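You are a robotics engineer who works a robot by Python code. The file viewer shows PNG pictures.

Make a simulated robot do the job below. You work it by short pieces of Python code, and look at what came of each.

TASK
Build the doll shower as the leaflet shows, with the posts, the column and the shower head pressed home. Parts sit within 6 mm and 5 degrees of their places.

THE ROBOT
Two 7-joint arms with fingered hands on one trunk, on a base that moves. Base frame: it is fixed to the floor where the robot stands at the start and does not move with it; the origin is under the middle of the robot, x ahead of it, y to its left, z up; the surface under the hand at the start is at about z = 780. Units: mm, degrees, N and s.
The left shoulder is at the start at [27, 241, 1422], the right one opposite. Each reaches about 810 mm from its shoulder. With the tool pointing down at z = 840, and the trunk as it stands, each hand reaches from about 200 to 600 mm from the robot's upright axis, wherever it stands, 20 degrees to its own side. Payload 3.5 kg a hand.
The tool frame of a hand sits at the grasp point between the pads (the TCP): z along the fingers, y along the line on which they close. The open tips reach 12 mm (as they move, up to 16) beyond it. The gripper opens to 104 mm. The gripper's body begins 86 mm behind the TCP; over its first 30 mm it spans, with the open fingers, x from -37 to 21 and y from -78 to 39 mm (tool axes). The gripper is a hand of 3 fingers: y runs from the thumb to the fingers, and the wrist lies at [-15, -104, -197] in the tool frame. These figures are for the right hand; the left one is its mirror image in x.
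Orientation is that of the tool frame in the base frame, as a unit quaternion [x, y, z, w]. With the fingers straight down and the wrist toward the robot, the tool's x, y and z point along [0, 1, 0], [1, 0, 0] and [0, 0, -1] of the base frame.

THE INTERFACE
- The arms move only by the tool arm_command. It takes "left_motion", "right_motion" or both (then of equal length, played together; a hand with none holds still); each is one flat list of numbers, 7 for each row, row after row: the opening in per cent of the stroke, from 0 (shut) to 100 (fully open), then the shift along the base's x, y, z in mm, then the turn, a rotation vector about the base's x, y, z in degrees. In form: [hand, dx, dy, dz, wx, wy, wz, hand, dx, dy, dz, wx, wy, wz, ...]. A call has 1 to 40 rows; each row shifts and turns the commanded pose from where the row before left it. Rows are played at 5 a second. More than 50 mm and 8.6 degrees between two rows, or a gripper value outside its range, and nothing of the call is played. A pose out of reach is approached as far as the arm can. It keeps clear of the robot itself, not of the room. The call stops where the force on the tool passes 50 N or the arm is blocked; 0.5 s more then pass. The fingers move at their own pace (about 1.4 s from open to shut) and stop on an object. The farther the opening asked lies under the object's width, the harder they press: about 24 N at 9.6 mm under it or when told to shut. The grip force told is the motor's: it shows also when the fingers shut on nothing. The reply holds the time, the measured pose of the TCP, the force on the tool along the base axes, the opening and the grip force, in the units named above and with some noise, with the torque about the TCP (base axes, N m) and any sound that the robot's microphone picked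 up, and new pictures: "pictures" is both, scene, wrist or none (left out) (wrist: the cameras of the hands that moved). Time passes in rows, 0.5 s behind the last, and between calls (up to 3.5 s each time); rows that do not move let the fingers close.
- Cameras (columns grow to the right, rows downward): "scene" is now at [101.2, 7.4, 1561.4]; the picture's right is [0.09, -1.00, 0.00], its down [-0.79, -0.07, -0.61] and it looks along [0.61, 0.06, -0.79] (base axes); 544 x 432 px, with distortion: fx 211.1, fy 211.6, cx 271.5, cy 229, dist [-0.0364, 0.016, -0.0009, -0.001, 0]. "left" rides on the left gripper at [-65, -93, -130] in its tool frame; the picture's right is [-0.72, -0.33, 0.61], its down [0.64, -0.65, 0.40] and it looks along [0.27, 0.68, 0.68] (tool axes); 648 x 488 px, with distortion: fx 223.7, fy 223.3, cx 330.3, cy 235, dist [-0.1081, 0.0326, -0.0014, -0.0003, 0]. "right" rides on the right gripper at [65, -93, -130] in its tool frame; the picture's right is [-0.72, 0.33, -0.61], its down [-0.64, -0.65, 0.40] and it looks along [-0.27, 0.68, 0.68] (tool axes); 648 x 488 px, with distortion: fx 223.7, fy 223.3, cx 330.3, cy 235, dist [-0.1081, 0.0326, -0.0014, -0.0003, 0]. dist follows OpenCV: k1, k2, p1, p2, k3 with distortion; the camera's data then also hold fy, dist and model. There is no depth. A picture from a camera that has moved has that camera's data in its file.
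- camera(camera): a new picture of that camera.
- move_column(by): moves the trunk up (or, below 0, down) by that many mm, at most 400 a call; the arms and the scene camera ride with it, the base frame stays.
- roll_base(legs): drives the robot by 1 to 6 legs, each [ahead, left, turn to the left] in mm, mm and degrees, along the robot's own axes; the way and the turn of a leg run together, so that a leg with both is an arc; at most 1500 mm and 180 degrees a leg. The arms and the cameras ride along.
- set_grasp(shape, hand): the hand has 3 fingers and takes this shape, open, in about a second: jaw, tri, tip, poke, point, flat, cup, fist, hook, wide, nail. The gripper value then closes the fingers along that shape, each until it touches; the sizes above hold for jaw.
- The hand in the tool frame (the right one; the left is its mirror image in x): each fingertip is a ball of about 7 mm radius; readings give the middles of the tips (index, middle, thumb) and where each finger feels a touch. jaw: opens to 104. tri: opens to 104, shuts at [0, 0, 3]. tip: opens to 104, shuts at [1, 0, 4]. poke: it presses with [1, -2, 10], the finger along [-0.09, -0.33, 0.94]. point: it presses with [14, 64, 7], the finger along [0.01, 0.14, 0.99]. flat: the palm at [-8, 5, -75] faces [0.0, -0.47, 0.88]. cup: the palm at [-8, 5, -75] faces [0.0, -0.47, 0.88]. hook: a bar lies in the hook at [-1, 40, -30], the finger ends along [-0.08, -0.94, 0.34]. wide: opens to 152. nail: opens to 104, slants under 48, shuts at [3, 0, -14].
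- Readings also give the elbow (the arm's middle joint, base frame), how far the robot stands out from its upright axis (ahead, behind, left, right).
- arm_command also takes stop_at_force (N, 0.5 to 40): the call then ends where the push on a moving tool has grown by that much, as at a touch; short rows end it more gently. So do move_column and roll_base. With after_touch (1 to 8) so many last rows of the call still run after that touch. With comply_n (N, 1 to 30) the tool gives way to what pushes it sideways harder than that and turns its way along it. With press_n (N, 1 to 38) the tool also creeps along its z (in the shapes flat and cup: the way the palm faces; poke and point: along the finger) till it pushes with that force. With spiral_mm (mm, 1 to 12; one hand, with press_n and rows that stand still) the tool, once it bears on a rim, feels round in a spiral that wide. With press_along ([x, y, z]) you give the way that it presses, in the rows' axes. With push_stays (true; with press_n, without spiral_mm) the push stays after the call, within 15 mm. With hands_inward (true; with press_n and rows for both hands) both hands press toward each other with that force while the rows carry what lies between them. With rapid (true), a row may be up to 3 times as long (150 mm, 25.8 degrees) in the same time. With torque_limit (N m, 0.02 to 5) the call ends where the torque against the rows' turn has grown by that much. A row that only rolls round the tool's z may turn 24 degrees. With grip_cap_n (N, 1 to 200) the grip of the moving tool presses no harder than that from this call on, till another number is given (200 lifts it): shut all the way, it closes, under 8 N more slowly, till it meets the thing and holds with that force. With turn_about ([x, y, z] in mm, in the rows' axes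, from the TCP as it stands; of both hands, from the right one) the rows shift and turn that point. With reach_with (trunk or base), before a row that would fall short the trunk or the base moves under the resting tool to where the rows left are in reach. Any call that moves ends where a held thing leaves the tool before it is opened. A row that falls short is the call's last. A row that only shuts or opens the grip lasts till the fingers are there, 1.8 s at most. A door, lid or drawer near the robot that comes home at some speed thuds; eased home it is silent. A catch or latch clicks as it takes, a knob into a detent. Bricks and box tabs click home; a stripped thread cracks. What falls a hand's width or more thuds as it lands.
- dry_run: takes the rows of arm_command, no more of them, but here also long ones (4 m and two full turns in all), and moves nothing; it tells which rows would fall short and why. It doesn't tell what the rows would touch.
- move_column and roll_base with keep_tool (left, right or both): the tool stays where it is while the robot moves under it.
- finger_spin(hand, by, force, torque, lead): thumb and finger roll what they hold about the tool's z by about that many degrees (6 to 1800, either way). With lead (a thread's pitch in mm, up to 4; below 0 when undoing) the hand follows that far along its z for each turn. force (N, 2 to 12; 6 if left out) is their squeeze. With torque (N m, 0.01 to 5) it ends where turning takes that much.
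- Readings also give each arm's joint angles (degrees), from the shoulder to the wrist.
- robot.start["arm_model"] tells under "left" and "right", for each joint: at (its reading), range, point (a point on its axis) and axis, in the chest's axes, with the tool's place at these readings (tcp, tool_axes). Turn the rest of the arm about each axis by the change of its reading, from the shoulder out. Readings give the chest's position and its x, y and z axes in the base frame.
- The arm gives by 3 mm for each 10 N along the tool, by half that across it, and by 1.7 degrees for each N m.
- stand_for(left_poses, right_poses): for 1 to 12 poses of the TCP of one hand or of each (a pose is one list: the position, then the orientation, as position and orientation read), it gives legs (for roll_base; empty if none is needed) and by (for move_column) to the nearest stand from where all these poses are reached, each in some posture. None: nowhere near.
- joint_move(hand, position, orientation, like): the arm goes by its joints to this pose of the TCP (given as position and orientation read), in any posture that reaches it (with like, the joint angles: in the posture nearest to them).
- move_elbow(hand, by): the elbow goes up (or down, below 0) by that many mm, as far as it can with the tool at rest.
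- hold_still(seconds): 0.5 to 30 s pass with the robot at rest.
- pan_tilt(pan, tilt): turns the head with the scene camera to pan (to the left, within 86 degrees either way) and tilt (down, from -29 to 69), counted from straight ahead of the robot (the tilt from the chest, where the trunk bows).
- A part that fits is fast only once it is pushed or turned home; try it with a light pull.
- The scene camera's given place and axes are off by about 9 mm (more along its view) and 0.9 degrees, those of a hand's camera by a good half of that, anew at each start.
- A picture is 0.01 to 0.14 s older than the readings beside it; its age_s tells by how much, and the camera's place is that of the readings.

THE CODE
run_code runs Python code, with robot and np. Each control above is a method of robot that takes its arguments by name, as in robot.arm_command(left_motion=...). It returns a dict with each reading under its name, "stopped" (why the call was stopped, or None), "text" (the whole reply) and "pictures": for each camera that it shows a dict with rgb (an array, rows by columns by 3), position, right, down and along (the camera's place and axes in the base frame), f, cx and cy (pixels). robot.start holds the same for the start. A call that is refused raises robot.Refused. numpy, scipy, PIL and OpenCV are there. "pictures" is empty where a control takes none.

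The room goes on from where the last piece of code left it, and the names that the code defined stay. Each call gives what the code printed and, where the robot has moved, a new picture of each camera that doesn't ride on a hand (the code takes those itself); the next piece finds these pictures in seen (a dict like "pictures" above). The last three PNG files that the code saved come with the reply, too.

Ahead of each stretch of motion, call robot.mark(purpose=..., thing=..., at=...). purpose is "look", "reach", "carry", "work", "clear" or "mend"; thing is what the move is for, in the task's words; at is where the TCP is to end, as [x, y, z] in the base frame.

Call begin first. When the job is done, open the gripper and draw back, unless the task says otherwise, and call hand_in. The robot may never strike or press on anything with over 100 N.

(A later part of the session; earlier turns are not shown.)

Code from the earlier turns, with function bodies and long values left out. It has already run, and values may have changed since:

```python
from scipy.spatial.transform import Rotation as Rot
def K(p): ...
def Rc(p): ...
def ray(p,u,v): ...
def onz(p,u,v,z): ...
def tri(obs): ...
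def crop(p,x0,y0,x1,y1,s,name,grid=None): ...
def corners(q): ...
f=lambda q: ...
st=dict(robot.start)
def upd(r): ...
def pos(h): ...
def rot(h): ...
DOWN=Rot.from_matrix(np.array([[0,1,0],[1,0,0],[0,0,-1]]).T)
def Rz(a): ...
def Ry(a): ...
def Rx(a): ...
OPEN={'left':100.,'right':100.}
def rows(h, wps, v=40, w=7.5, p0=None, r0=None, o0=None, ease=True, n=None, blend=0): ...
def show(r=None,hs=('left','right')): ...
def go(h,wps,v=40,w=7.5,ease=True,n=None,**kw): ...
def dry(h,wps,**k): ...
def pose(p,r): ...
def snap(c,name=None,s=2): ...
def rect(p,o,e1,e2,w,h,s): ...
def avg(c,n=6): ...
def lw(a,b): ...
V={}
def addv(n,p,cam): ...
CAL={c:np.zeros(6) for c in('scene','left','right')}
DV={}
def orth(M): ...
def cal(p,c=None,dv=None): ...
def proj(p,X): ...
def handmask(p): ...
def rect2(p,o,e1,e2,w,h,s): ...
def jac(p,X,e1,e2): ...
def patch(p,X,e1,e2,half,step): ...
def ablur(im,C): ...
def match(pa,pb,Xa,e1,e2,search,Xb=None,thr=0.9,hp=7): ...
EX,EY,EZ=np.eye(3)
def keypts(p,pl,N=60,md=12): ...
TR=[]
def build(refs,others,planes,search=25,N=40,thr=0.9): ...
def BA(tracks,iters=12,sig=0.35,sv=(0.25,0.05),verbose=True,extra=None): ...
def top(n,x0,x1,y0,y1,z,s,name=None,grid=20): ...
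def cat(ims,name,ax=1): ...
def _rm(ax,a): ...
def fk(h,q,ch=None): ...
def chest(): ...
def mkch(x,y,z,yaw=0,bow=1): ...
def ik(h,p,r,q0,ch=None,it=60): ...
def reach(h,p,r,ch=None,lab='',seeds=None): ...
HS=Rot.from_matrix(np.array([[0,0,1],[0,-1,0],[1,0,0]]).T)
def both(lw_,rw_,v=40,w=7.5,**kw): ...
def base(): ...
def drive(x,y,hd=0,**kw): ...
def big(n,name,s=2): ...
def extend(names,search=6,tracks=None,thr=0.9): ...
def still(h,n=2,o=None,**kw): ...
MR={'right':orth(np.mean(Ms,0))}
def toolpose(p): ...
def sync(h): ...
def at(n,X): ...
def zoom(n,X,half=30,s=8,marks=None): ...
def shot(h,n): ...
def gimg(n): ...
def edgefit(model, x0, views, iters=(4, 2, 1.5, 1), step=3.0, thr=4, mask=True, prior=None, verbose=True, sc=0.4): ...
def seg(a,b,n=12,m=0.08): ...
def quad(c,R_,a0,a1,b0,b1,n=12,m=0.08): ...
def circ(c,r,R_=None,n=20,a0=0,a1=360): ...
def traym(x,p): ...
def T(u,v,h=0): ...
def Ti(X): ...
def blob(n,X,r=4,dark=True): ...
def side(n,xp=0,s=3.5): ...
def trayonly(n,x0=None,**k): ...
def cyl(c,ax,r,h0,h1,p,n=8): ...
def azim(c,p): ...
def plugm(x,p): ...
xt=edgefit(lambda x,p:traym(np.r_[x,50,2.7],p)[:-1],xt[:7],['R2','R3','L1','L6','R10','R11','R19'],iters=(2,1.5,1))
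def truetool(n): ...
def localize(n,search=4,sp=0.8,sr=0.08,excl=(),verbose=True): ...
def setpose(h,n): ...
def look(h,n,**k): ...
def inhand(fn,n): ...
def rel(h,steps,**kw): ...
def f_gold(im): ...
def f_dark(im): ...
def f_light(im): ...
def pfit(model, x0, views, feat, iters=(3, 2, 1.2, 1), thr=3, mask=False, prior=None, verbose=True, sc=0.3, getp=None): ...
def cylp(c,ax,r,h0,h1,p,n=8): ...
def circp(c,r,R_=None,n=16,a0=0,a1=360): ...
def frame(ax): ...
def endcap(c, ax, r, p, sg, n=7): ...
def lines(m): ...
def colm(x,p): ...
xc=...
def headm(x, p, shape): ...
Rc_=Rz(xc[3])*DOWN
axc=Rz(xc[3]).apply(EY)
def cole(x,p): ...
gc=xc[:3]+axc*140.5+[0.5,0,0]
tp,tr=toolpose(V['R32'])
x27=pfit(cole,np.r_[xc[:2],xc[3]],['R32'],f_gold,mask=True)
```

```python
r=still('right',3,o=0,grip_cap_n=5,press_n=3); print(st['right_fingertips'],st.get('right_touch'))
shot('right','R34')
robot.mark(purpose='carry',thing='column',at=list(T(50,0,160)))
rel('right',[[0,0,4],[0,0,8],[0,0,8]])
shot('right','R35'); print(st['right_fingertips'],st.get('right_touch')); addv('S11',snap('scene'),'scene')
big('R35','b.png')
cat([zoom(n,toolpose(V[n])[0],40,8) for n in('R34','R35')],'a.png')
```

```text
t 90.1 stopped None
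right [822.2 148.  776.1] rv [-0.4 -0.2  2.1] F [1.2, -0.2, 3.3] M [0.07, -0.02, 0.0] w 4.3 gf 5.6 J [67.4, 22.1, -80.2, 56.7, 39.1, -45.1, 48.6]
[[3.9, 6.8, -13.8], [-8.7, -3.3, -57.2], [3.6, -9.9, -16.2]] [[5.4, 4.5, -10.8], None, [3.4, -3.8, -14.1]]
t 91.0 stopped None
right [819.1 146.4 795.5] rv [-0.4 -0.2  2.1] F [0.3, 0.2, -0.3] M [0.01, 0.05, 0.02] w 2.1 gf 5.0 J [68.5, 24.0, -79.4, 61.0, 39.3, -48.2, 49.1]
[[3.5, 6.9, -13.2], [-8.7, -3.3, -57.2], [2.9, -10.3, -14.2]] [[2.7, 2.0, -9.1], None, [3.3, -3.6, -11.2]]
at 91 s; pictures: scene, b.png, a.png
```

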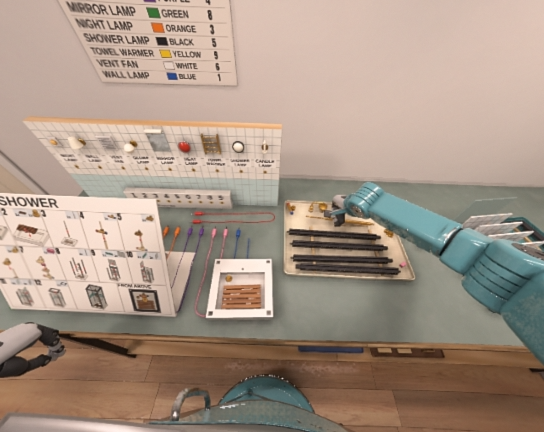

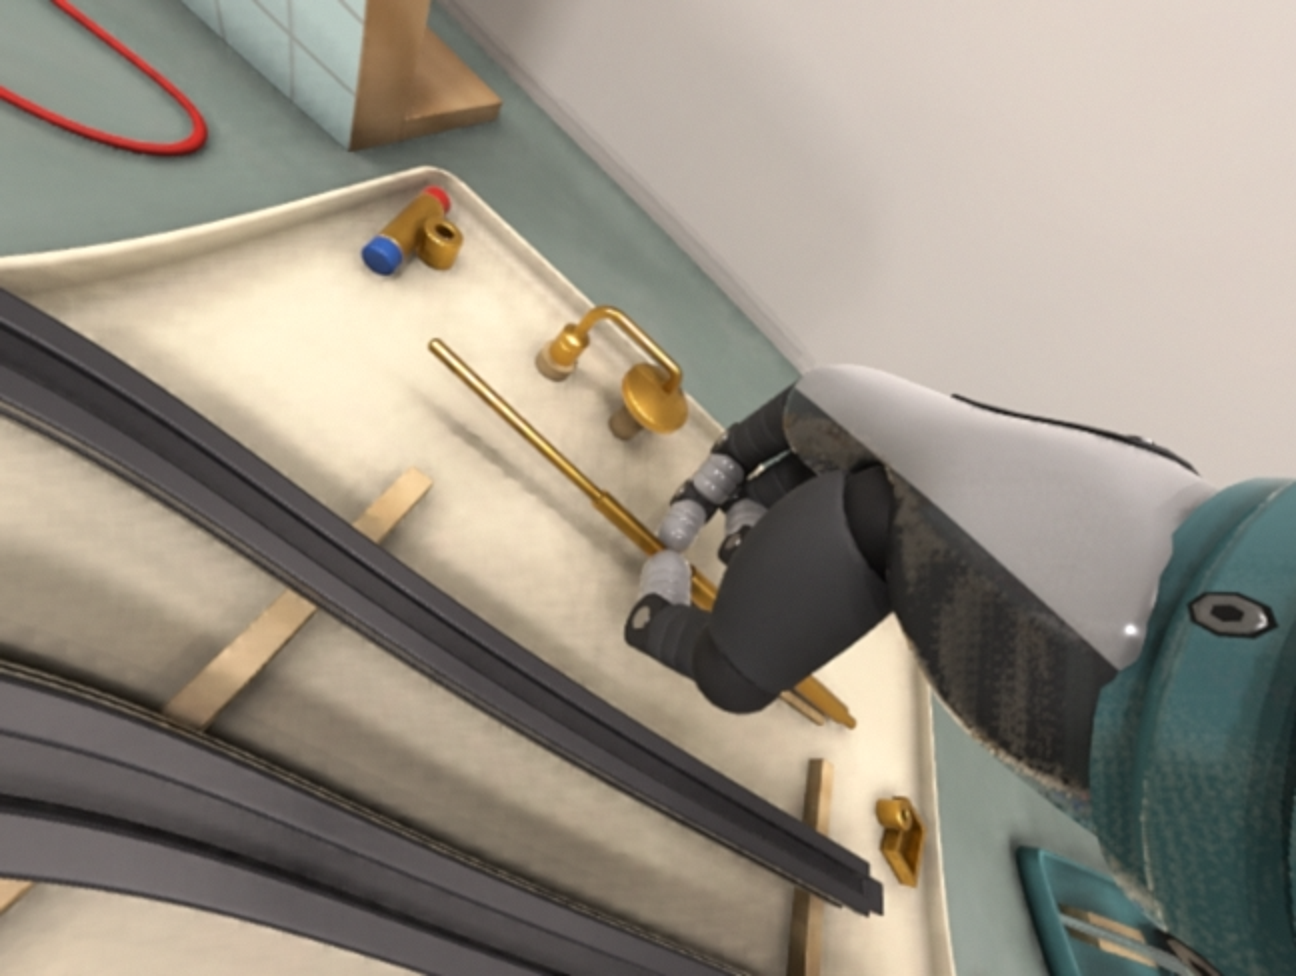

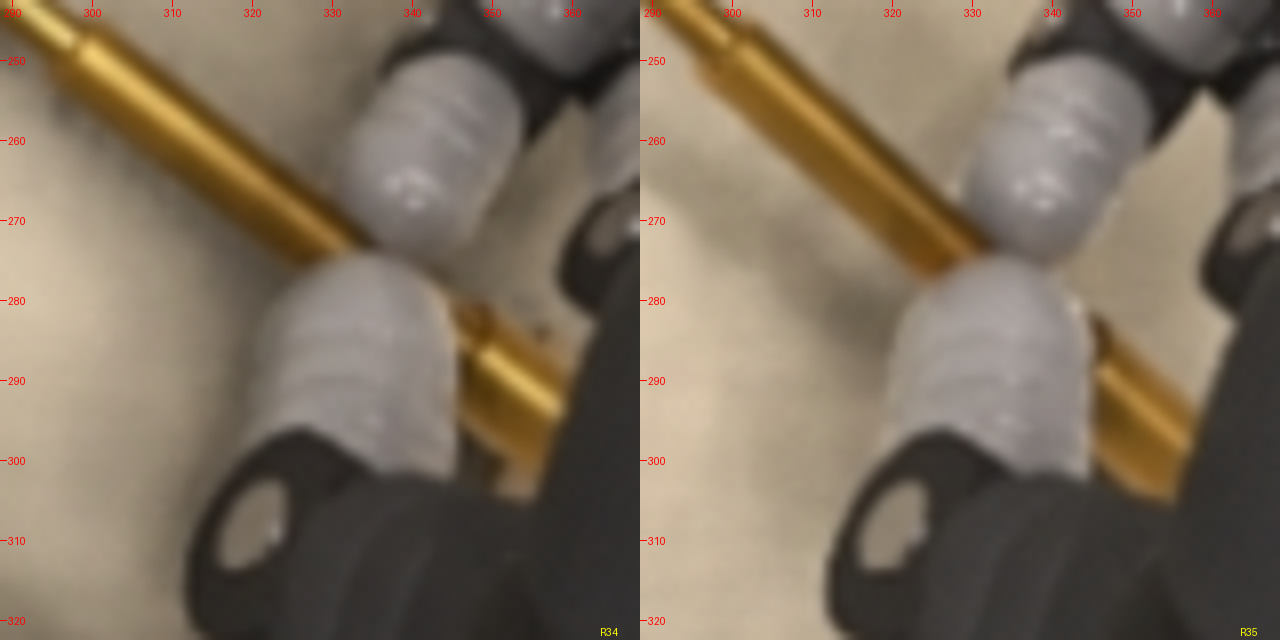

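```python
sync('right')
kp=np.array([3,-0.8,-9.5]); Rr=Rc_; axr=np.cross(axc,EZ)
P0=pos('right')+rot('right').apply(kp); print(P0)
wp=[]
for th in (15,25,35,45,55,65,75,83,90):
    Rth=Rot.from_rotvec(np.radians(th)*axr)*Rc_
    pp=P0*[1,1,0]+[0,0,786+147*np.sin(np.radians(th))]-axc*(20*(th/90)**2)
    wp.append((pp-Rth.apply(kp),Rth,None,18))
wp.append((wp[-1][0]+[0,0,35],None,None,12))
print(wp[-1][1] is None,wp[-2][1].as_matrix())
x=dry('right',[(a,b) for a,b,_,_ in wp])
if 'every row' in x['text']:
    go('right',wp,w=6)
    shot('right','R36'); print(st['right_fingertips'],st.get('right_touch')); addv('S12',snap('scene'),'scene')
    big('R36','b.png'); big('S12','a.png')
```

```text
[817.4 151.6 803.5]
True [[ 0.  1. -0.]
 [-0.  0.  1.]
 [ 1. -0.  0.]]
every row is in reach
right fingertips at the last pose, as now bent (base frame): [[828.0, 128.0, 970.0], [819.0, 83.0, 957.0], [811.0, 125.0, 969.0]]
t 94.6 stopped None
right [818.7 142.3 932.1] rv [87.7  1.6  2. ] F [-0.7, 0.7, -0.8] M [0.02, 0.0, -0.01] w 2.2 gf 5.3 J [63.7, 17.3, -35.0, 9.8, 140.5, -69.2, -27.5]
[[4.1, 6.4, -14.1], [-8.7, -3.3, -57.2], [2.9, -10.3, -14.2]] [[2.0, 0.3, -10.1], None, [2.0, -3.8, -11.4]]
at 95 s; pictures: scene, b.png, a.png
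```

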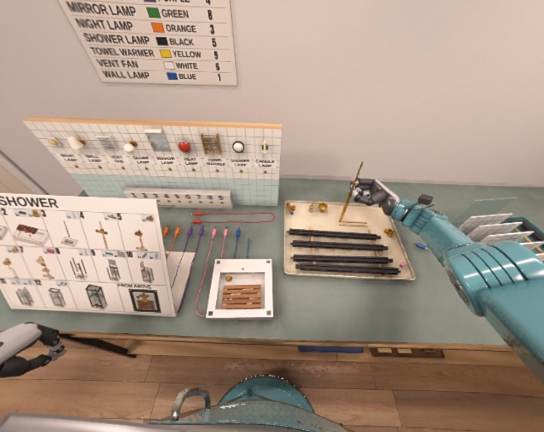

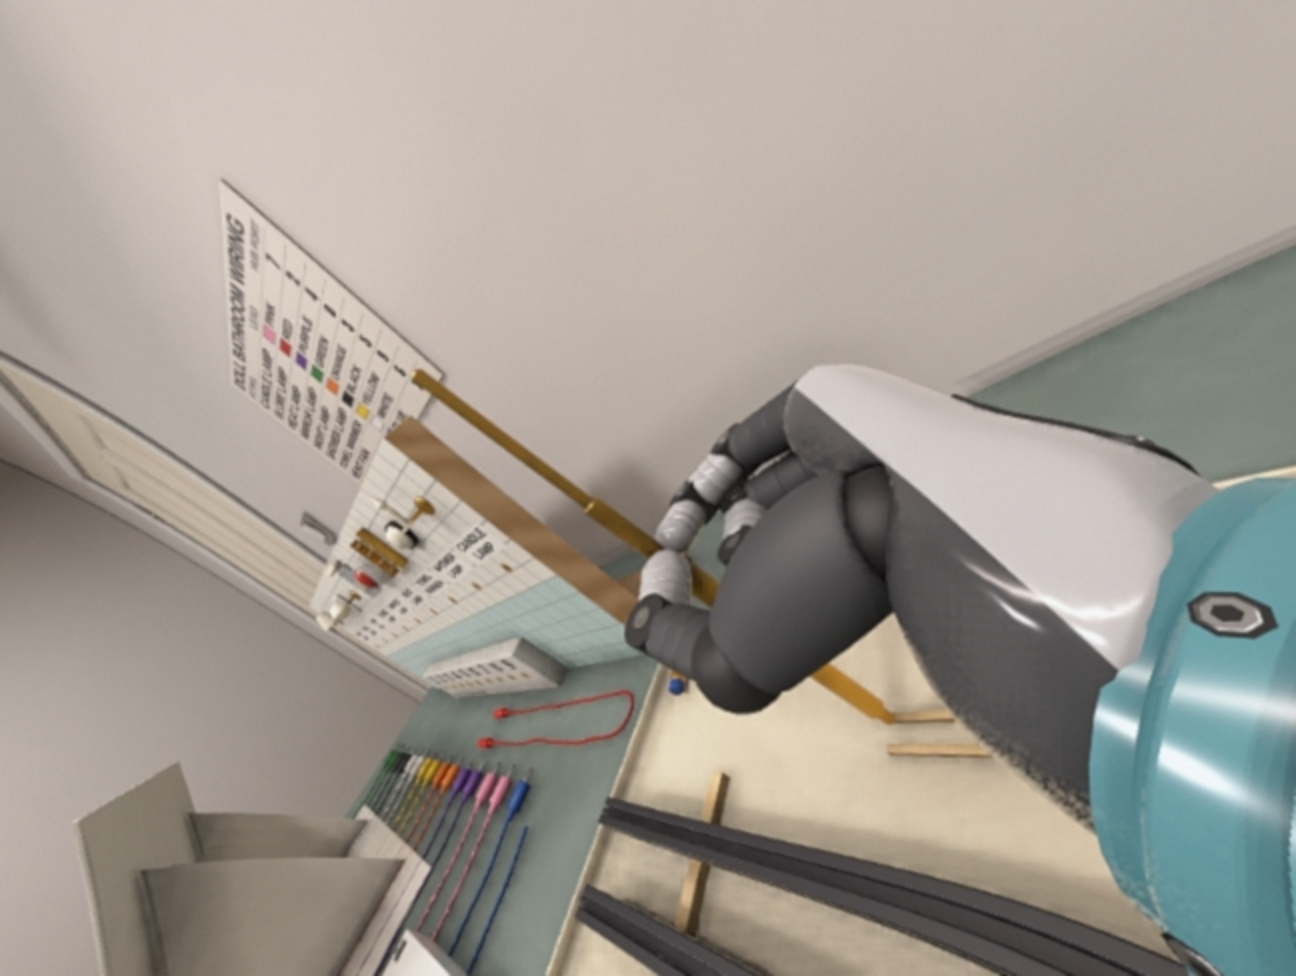

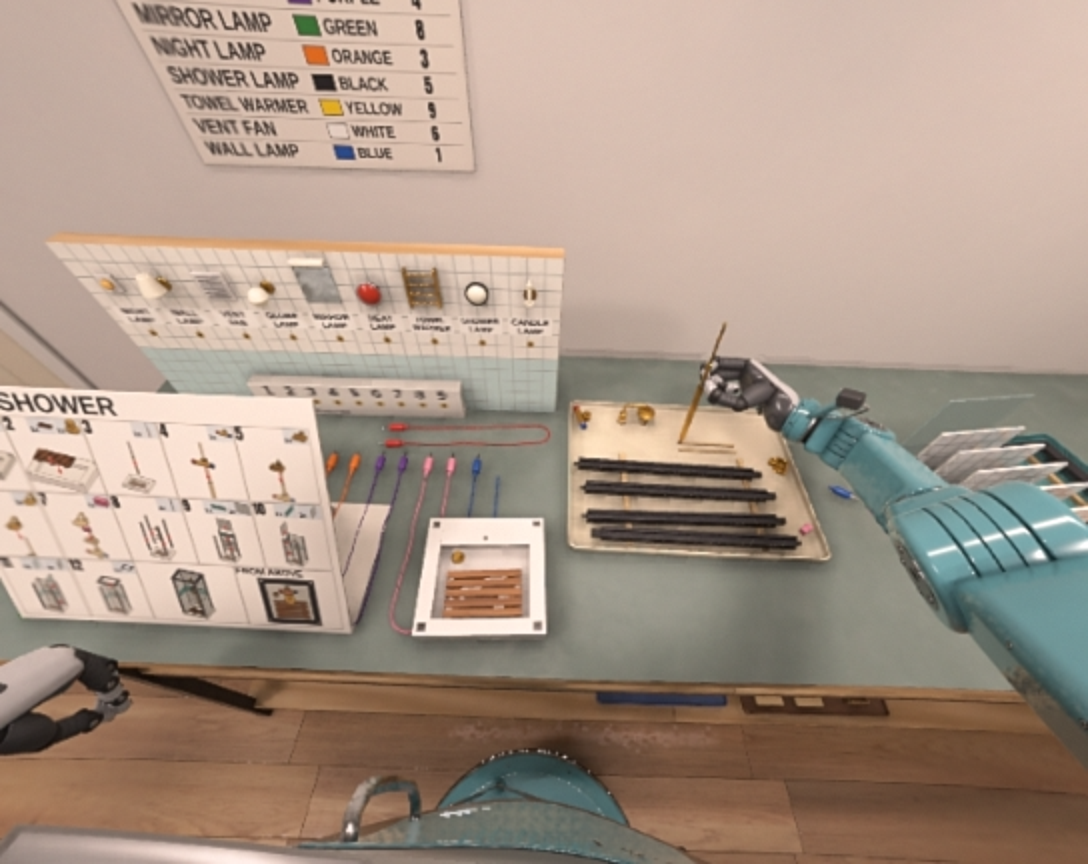

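```python
print(st['text'])
print(pos('right'),np.degrees((rot('right')*DOWN.inv()).as_rotvec()))
```

```text
clock: 94.6
left_position: [352.7, 768.4, 841.5]
left_orientation: [0.706, 0.708, 0.001, -0.002]
left_wrist_force: [0.4, -0.3, -0.2]
left_moment: [0.03, -0.01, 0.05]
left_grip_width: 0.1
left_finger_force: 24.0
left_shape: jaw
left_fingertips: [[-5.6, 2.1, 3.9], [9.1, 1.5, 3.2], [0.3, -3.6, 1.2]]
left_joint angles: [-66.3, 26.4, 47.8, 135.8, 61.6, -41.7, -12.4]
left_elbow: [-11.6, 721.2, 1111.7]
right_position: [818.7, 142.3, 932.1]
right_orientation: [0.499, 0.521, 0.481, -0.499]
right_wrist_force: [-0.7, 0.7, -0.8]
right_moment: [0.02, 0.0, -0.01]
right_grip_width: 2.2
right_finger_force: 5.3
right_shape: nail
right_fingertips: [[4.1, 6.4, -14.1], [-8.7, -3.3, -57.2], [2.9, -10.3, -14.2]]
right_touch: [[2.0, 0.3, -10.1], -, [2.0, -3.8, -11.4]]
right_joint angles: [63.7, 17.3, -35.0, 9.8, 140.5, -69.2, -27.5]
right_elbow: [489.0, 13.5, 1062.1]
right hand out of reach, approached as far as the arm can: row 16 (row 16: the arm is stretched; short by 4.0 mm and 2.0 degrees)
right joints allow a turn about the tool's z of: [0.0, 0.0]
trunk travel left (down, up): [-300.0, 454.0]
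robot x, y, heading: [160.5, 327.3, 0.3]
stands out: [706.0, 243.0, 499.0, 442.0]
chest position: [212.3, 327.2, 1206.3]
chest axes: [[0.9919, 0.0014, -0.1273], [-0.0015, 1.0, -0.0002], [0.1273, 0.0004, 0.9919]]
head pan, tilt: [5.1, 52.1]
[819.8 144.  932. ] [87.7  1.7  2.1]
at 95 s; pictures: none, as the robot has not moved
```

```python
KNOWN=('clock','left_','right_','trunk travel','robot x','stands out','chest ','head pan','right joints allow','left joints allow')
_show=show
def show(r=None,hs=('left','right')):
    _show(r,hs)
    for l in st['text'].split('\n'):
        if not l.startswith(KNOWN): print('  !!',l)
    for h in hs:
        if h+'_touch' in st['text']: print('  touch',h,st.get(h+'_touch'),'tips',st[h+'_fingertips'])
Rh=Rz(90)*HS
hole=T(50,0)
wp=[([790,160,975],Rh,None,15),(hole+[0,0,148+30]-Rh.apply(kp),Rh,None,25)]
x=dry('right',[(a,b) for a,b,_,_ in wp])
go('right',wp,w=4)
tp,tr=look('right','R37'); addv('S13',snap('scene'),'scene')
big('R37','b.png'); big('S13','a.png')
```

```text
every row is in reach
right fingertips at the last pose, as now bent (base frame): [[611.0, 422.0, 980.0], [601.0, 379.0, 967.0], [594.0, 421.0, 979.0]]
t 98.8 stopped None
right [604.9 435.9 977.4] rv [90.2  0.  -0.4] F [-0.5, 0.3, -0.3] M [0.02, -0.02, 0.04] w 1.9 gf 5.6 J [45.9, 27.0, -79.0, 107.2, 131.0, 23.2, 2.5]
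  touch right [[0.9, 0.8, -9.1], None, [2.1, -3.6, -10.4]] tips [[3.3, 6.2, -14.5], [-8.7, -3.3, -57.2], [2.9, -10.3, -14.2]]
loc R37 156 med 0.09 [ 2.96 -0.38 -0.48  0.01  0.05 -0.05] sd [0.16 0.26 0.12]
at 99 s; pictures: scene, b.png, a.png
```

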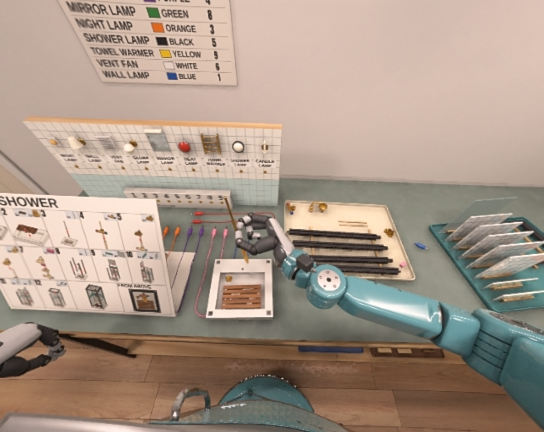

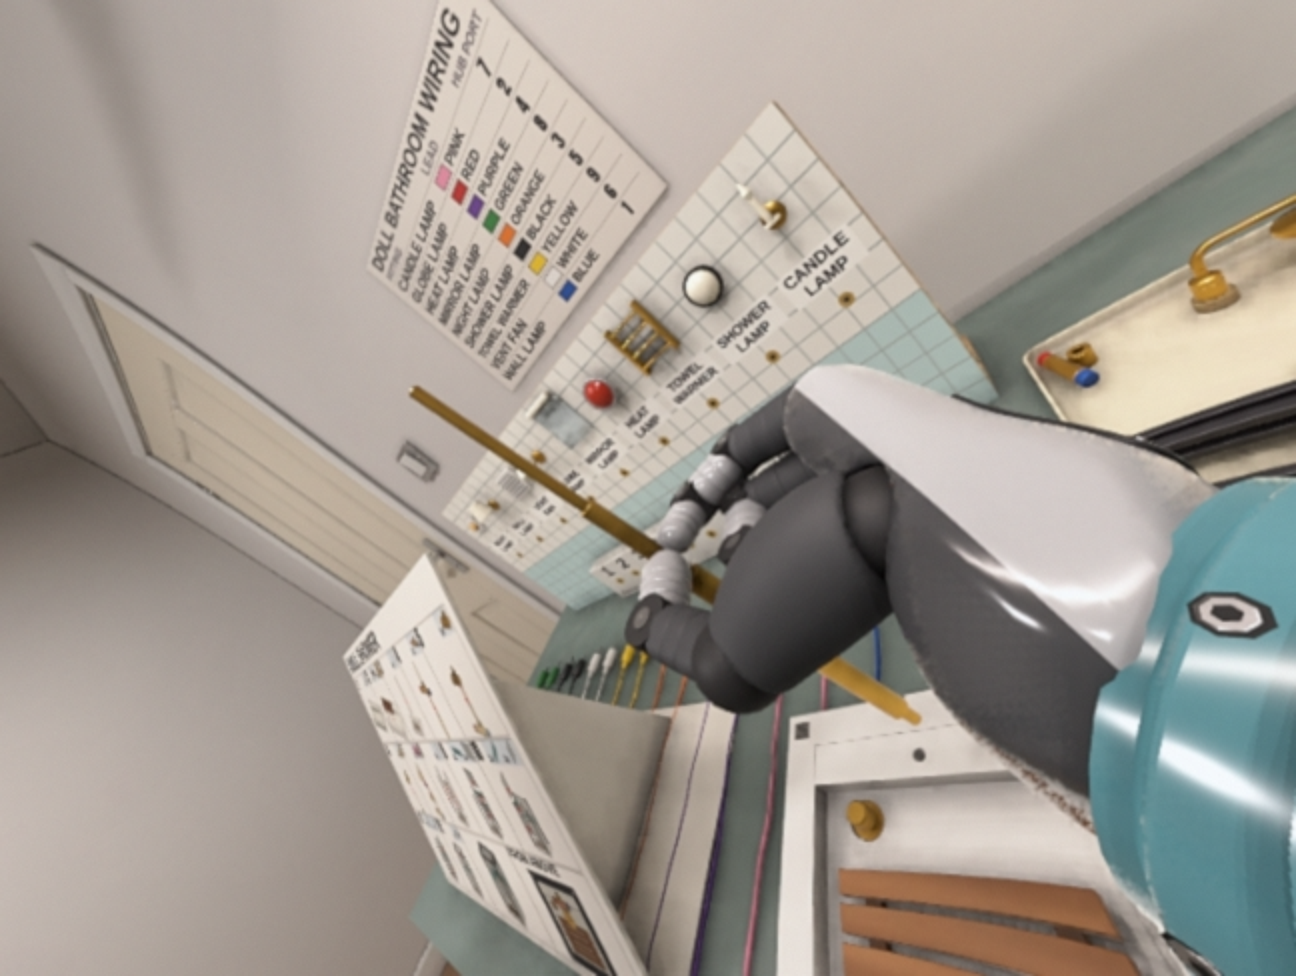

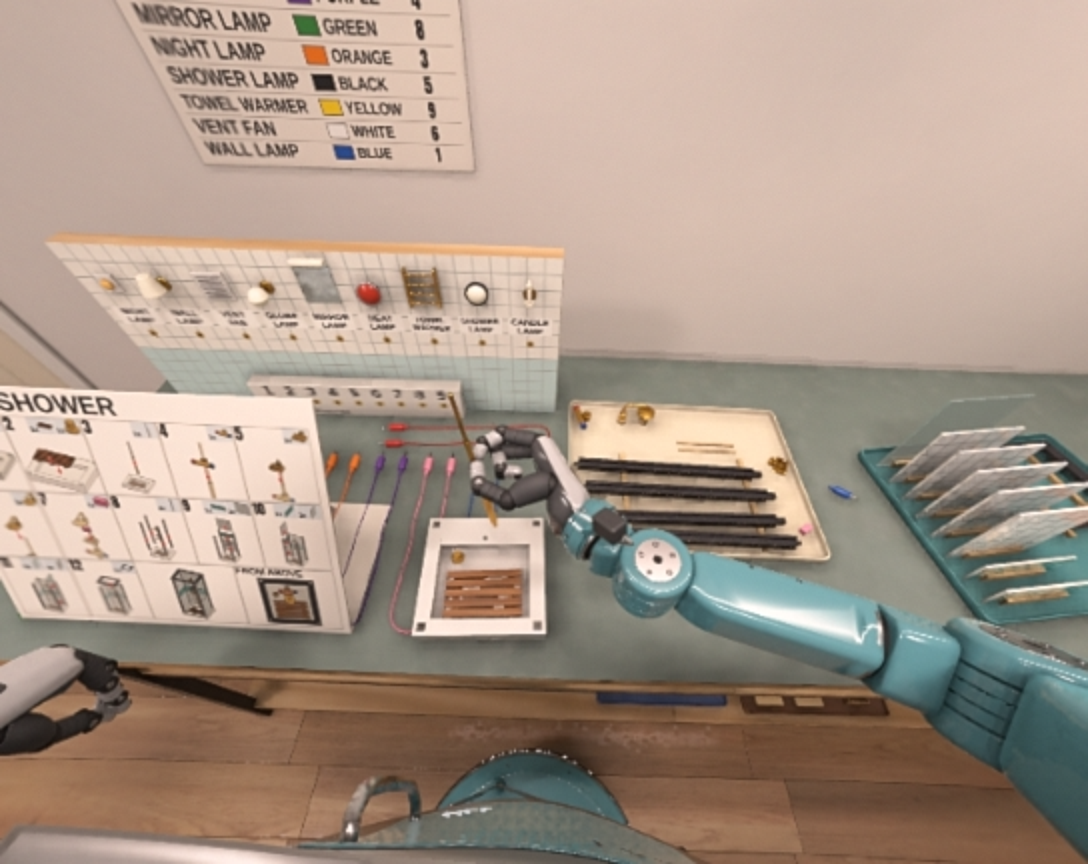

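```python
for t in TR:
    if t['pl']=='parts' or t['pl']=='rack' or (t['pl']=='tray' and 'Xf' in t and abs(Ti(t['Xf'])[1])<58 and -58<Ti(t['Xf'])[0]<38): t['dead']=True
for n in('R37','R20','R21','R25'): DV.pop(n,None)
extend(['R36','R37','S12','S13','R25','R21','R26'],search=5)
BA(TR,verbose=False,sv=(0.8,0.06))
for n in ['R36','R37','S13','R25','R21','R19','R10','R11','R12','R13']: print(n,np.round(DV.get(n,0),2),sum(n in t['obs'] for t in TR))
for h in('right','left'): print(h,MR[h]@CAL[h][:3])
xt=edgefit(lambda x,p:traym(np.r_[x,50,2.7],p)[:-1],xt[:7],['R2','R3','L1','L6','R10','R11','R19','R25'],iters=(2,1.5,1)); TC=xt[:3].copy();TY=xt[3]
trayonly('R37');trayonly('S13')
print('hole',Ti(onz(cal('R37'),*blob('R37',T(50,0),6),TC[2])))
cat([zoom('R37',(440,350),40,8),zoom('R37',(250,225),60,5),zoom('S13',(238,232),42,8)],'a.png')
```

```text
added 1190
scene [ 1.25 -2.7   7.82  0.78  1.08 -0.54] sd [0.46 0.52 0.49 0.03 0.03 0.03]
left [-3.37 -3.06 -7.03 -0.17  0.11  0.22] sd [0.42 0.51 0.43 0.03 0.03 0.03]
right [ 0.39 -2.49  2.55 -0.11 -0.31  0.47] sd [0.33 0.31 0.37 0.03 0.03 0.03]
R36 [ 1.2  0.3 -0.4  0.   0.   0. ] 114
R37 [ 0.7 -0.7  0.4 -0.   0.1 -0. ] 165
S13 [-0.2 -0.2 -0.1  0.   0.  -0. ] 382
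R25 [-0.1  0.8 -0.1 -0.1  0.  -0. ] 62
R21 [ 0.3  0.5 -1.4 -0.1 -0.   0. ] 44
R19 [ 0.6 -0.7  0.4  0.  -0.1  0.1] 66
R10 [-0.8 -0.6 -0.4 -0.   0.1  0.1] 183
R11 [-0.5  0.3 -0.1 -0.  -0.1  0. ] 168
R12 [-0.8 -0.5 -0.2  0.  -0.   0.1] 156
R13 [ 0.6 -0.5 -0.1  0.1  0.  -0. ] 144
right [0.6 3.5 0.5]
left [-1.4 -1.7 -8.1]
fit [553.05 423.8  802.78   6.14  82.36  72.26   5.21] sd [0.03 0.02 0.06 0.02 0.03 0.03 0.03] n 876 med 0.14
fit [553.21 423.78   6.33] sd [0.29 0.18 0.21] n 33 med 0.08
fit [553.24 423.96   6.29] sd [0.18 0.15 0.11] n 128 med 0.09
hole [49.9  0.   0. ]
at 99 s; pictures: a.png
```

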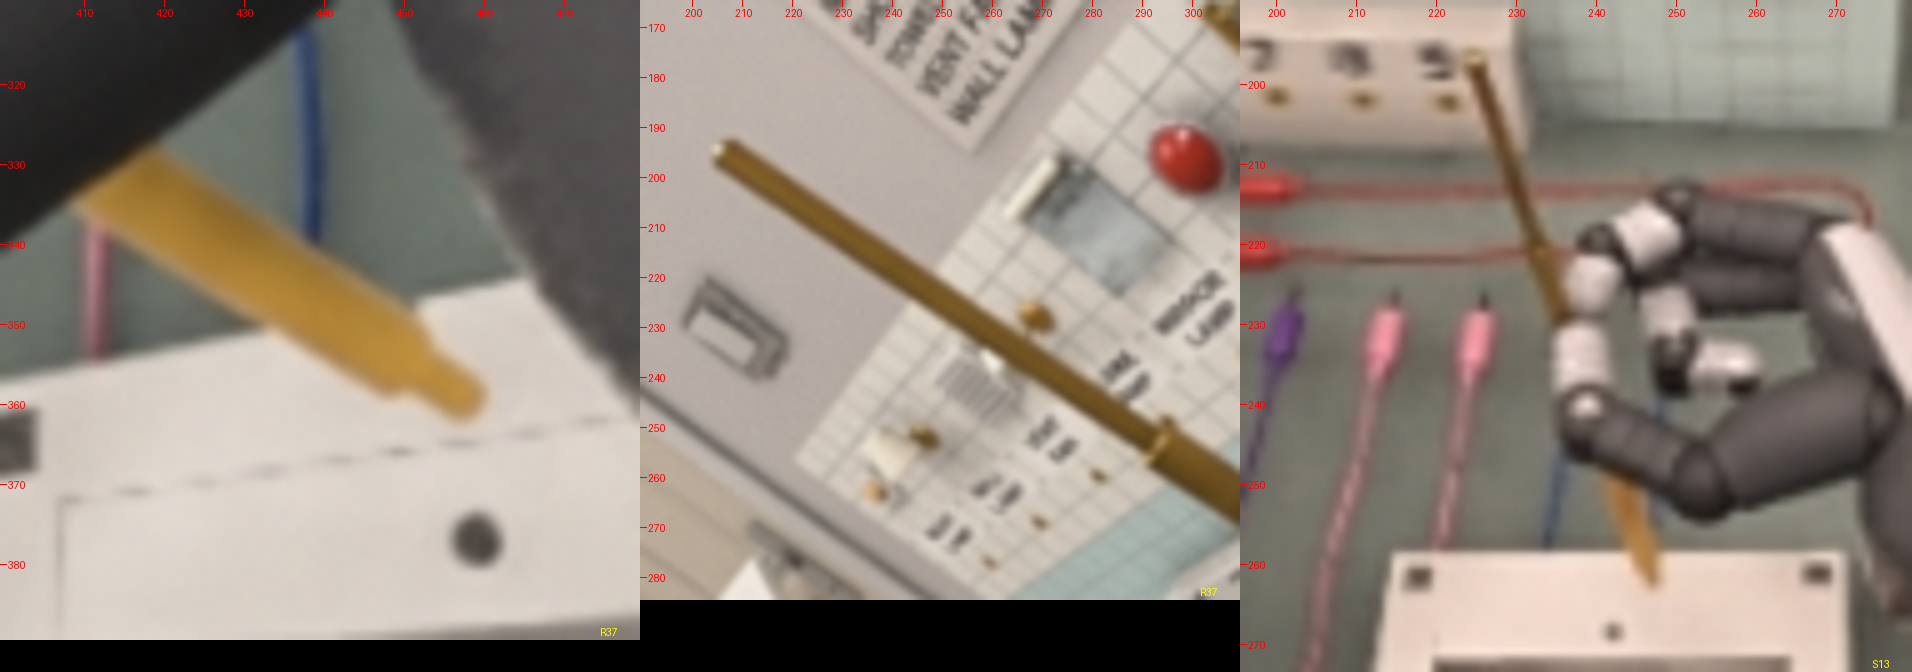

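```python
def rodax(x): a=np.array([np.tan(np.radians(x[3])),np.tan(np.radians(x[4])),1.]); return a/np.linalg.norm(a)
def rodm(x,p,rs=(2.4,4.5,3,1.9),Lc=245.5,skip=()):
    o=np.array(x[:3]); ax=rodax(x); r0,r1,r2,r3=rs
    m=[cylp(o,ax,r0,3,9,p,3),cylp(o,ax,r1,16,70,p,14),cylp(o,ax,r2,162,176,p,6),cylp(o,ax,r3,183,243,p,20),[endcap(o+ax*0.3,ax,r0*.75,p,-1,5)],[endcap(o+ax*Lc,ax,r3*.8,p,1,5)]]
    return sum([q for i,q in enumerate(m) if i not in skip],[])
tip0,_=tri([(cal('R37'),457.5,359.3),(cal('S13'),247,262)]); top0,_2=tri([(cal('R37'),206,194.6),(cal('S13'),224.8,197)]); print(tip0,_,top0,_2,np.linalg.norm(top0-tip0))
d=top0-tip0
xr=pfit(rodm,np.r_[tip0,np.degrees(np.arctan(d[:2]/d[2]))],['R37','S13'],f_gold,iters=(2,1.5,1,1))
xr1=pfit(rodm,xr,['R37'],f_gold,iters=(1.5,1,1))
tp,tr=setpose('right','R37'); 
print('tip in tray',Ti(xr[:3]),'in tool: tip',tr.inv().apply(xr[:3]-tp),'pinch',tr.inv().apply(xr[:3]+rodax(xr)*148-tp))
cat([zoom('R37',(440,350),40,8,lines(rodm(xr,cal('R37')))),zoom('R37',(250,225),60,5,lines(rodm(xr,cal('R37')))),zoom('S13',(238,232),42,8,lines(rodm(xr,cal('S13'))))],'a.png')
```

```text
[607.1 414.3 833.9] [0.5 0.5] [ 598.1  435.7 1078.1] [0.3 0.3] 245.29626743428307
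fit [606.83 413.8  833.76  -1.73   5.42] sd [0.12 0.14 0.12 0.05 0.06] n 186 med 0.23
fit [602.54 409.22 842.78   2.33  11.23] sd [0.84 0.97 1.85 0.71 1.01] n 85 med 0.13
tip in tray [ 52.4 -15.7  31. ] in tool: tip [-142.2    3.9  -23.3] pinch [ 5.  -1.5 -8.8]
at 99 s; pictures: a.png
```

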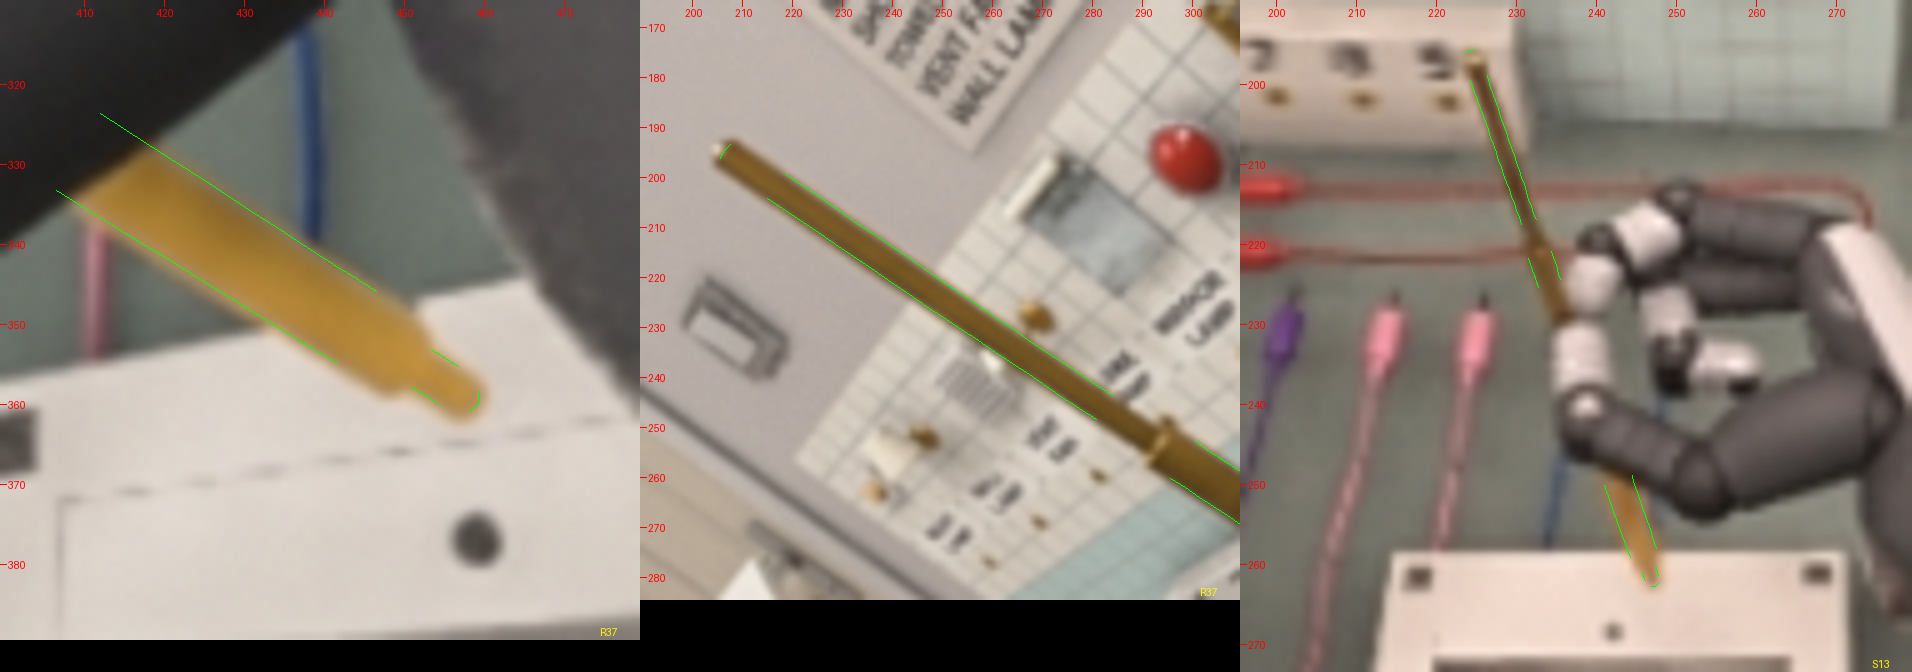

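```python
def align(a,b):
    a=np.array(a,float)/np.linalg.norm(a);b=np.array(b,float)/np.linalg.norm(b);c=np.cross(a,b);s=np.linalg.norm(c)
    return Rot.from_rotvec(c/(s+1e-12)*np.arctan2(s,a@b))
tipt=tr.inv().apply(xr[:3]-tp); axt=tr.inv().apply(rodax(xr))
Rn=align(rodax(xr),EZ)*tr
go('right',[(T(50,0,14)-Rn.apply(tipt),Rn,None,8),(T(50,0,4)-Rn.apply(tipt),Rn,None,5)],w=2)
def rodlook(k):
    tp,tr=look('right','R%d'%k); n='S%d'%(k+100); addv(n,snap('scene'),'scene'); localize(n)
    a=tr.apply(axt); x0=np.r_[tp+tr.apply(tipt),np.degrees(np.arctan(a[:2]/a[2]))]
    x=pfit(rodm,x0,['R%d'%k,n],f_gold,iters=(2.5,1.5,1,1))
    print('tip in tray',np.round(Ti(x[:3]),2),'in tool: tip',tr.inv().apply(x[:3]-tp),'pinch',tr.inv().apply(x[:3]+rodax(x)*148-tp))
    r='R%d'%k
    cat([zoom(r,T(50,0,5),20,16,lines(rodm(x,cal(r)))+[circ(T(50,0),2.7)]),zoom(r,T(50,0,5),20,16),zoom(n,T(50,0,5),10,32,lines(rodm(x,cal(n)))+[circ(T(50,0),2.7)])],'a.png')
    return x,tp,tr
xr,tp,tr=rodlook(38)
```

```text
t 100.4 stopped None
right [604.9 436.7 951.6] rv [95.6  1.  -2. ] F [-0.5, 0.5, -0.1] M [-0.06, 0.01, -0.02] w 1.9 gf 5.2 J [31.5, 21.5, -65.8, 99.6, 106.8, 12.0, 18.5]
  touch right [[1.1, 0.9, -8.4], None, [1.7, -4.1, -9.8]] tips [[3.3, 6.2, -14.5], [-8.7, -3.3, -57.2], [2.9, -10.3, -14.2]]
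loc R38 182 med 0.09 [ 1.76  0.86 -0.1  -0.02  0.01  0.04] sd [0.12 0.22 0.1 ]
loc S138 389 med 0.07 [-0.15 -0.23 -0.09  0.    0.   -0.01] sd [0.19 0.2  0.11]
fit [602.88 427.77 806.7    0.16   0.65] sd [0.14 0.16 0.12 0.05 0.06] n 182 med 0.23
tip in tray [50.  -1.4  3.9] in tool: tip [-142.     3.5  -24.7] pinch [ 5.  -1.5 -8.6]
at 100 s; pictures: scene, a.png
```

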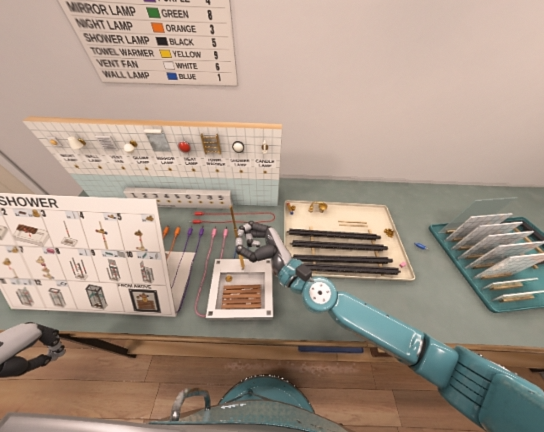

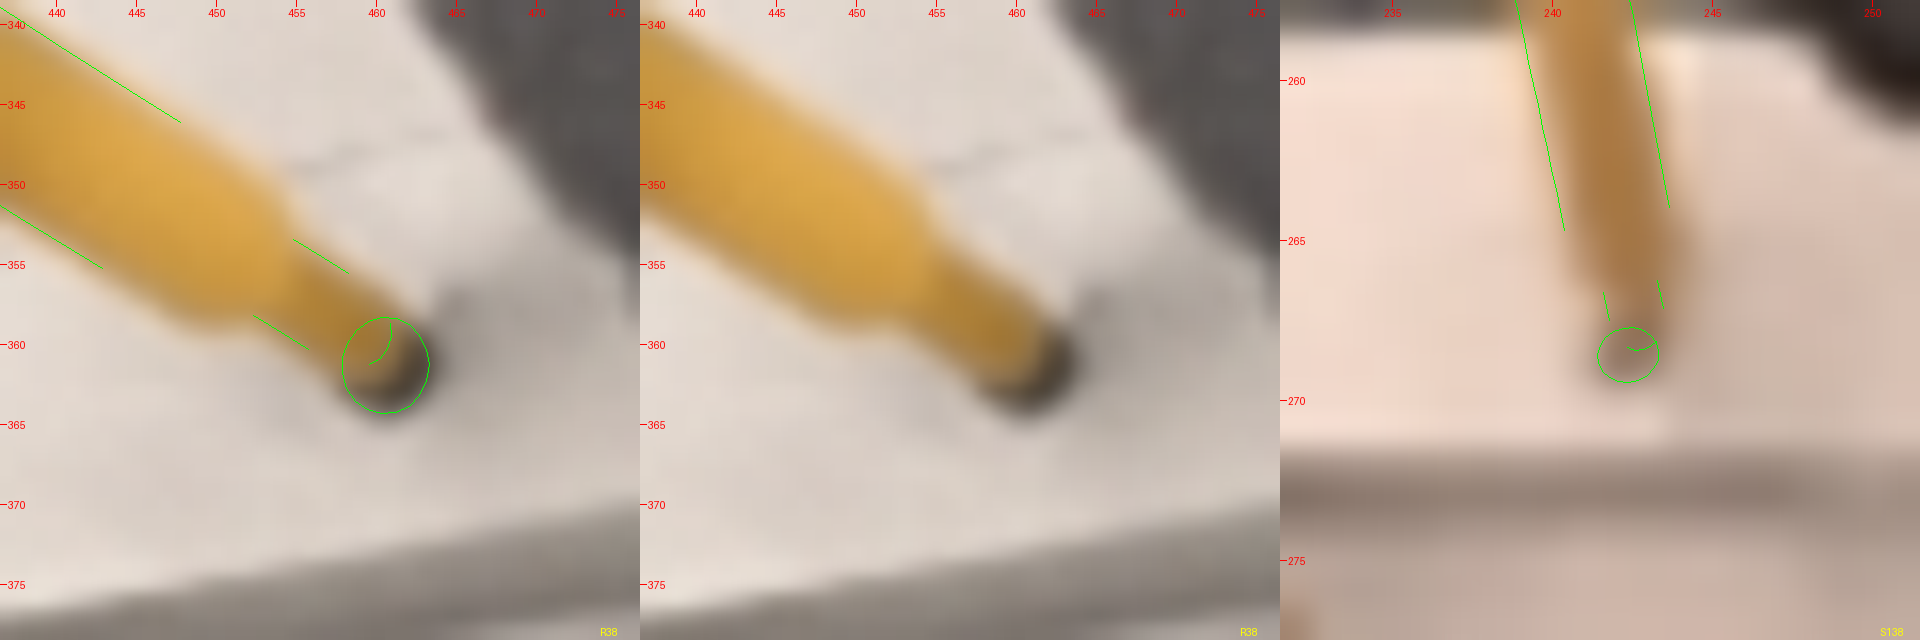

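```python
tipt=tr.inv().apply(xr[:3]-tp); axt=tr.inv().apply(rodax(xr))
robot.mark(purpose='work',thing='column',at=list(T(50,0,-8)-tr.apply(tipt)))
dv=Rz(TY).apply([0,1.2,0])
rel('right',[dv+[0,0,-1.5]]+[[0,0,-1.5]]*6,stop_at_force=2)
xr,tp,tr=rodlook(39)
```

```text
t 102.4 stopped stopped in row 7 (right hand): the force on the tool changed by as much as was asked; the commanded pose now lies on the row's line, as far along as the tool got
right [605.  438.8 942.4] rv [95.6  1.  -2. ] F [-0.3, 0.5, -1.6] M [-0.01, -0.03, -0.01] w 1.7 gf 5.3 J [28.7, 19.8, -62.7, 97.7, 99.3, 9.3, 23.3]
  !! stopped in row 7 (right hand): the force on the tool changed by as much as was asked; the commanded pose now lies on the row's line, as far along as the tool got
  touch right [[1.3, 1.1, -10.5], None, [4.1, -3.6, -11.4]] tips [[3.3, 6.2, -14.5], [-8.7, -3.3, -57.2], [2.9, -10.3, -14.2]]
loc R39 178 med 0.08 [ 1.43 -0.77 -0.93 -0.01  0.13 -0.01] sd [0.12 0.25 0.11]
loc S139 387 med 0.08 [-0.16 -0.23 -0.12  0.    0.   -0.01] sd [0.19 0.2  0.11]
fit [604.24 430.81 798.29  -0.14   0.14] sd [0.12 0.14 0.11 0.05 0.06] n 179 med 0.19
tip in tray [51.6  1.5 -4.5] in tool: tip [-141.6    4.4  -22.7] pinch [ 5.5 -1.3 -8. ]
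at 102 s; pictures: scene, a.png
```

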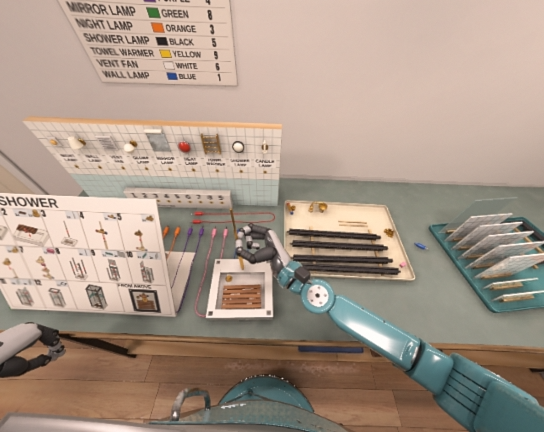

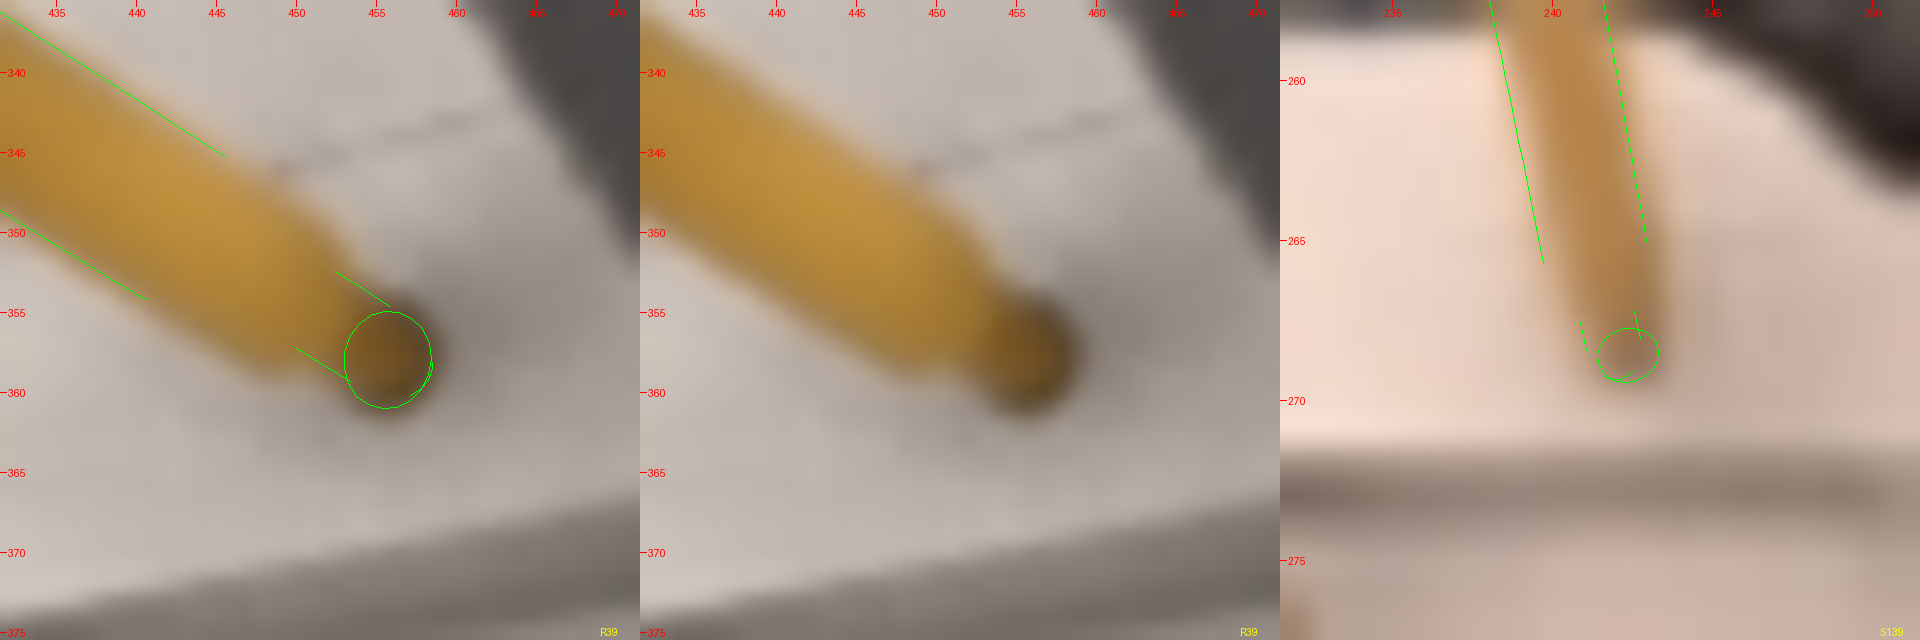

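```python
z0=pos('right')[2]
r=still('right',6,grip_cap_n=12,press_n=8,press_along=[0,0,-1]); print(st['right_mean force'], pos('right')[2]-z0)
xr,tp,tr=rodlook(40)
```

```text
t 103.8 stopped None
right [604.6 439.2 937.6] rv [95.8  0.8 -1.7] F [0.1, 0.5, 5.8] M [-0.06, -0.05, 0.02] w 1.5 gf 11.6 J [28.1, 19.2, -62.3, 96.2, 88.8, 9.0, 33.1]
  touch right [[1.4, 0.4, -8.3], None, [6.1, -4.9, -10.2]] tips [[3.3, 6.2, -14.5], [-8.9, -3.0, -57.4], [4.2, -9.7, -14.7]]
[0.33, -0.07, 3.67] -3.9152025945613786
loc R40 178 med 0.08 [ 1.16 -0.43  0.44 -0.07  0.09 -0.  ] sd [0.12 0.25 0.12]
loc S140 381 med 0.07 [-0.15 -0.27 -0.06 -0.   -0.   -0.01] sd [0.19 0.2  0.11]
fit [603.11 429.51 793.52   0.15   0.5 ] sd [0.27 0.34 0.12 0.08 0.1 ] n 173 med 0.22
tip in tray [50.4  0.3 -9.3] in tool: tip [-140.9    2.6  -24.8] pinch [ 6.1 -1.7 -8.5]
at 104 s; pictures: scene, a.png
```

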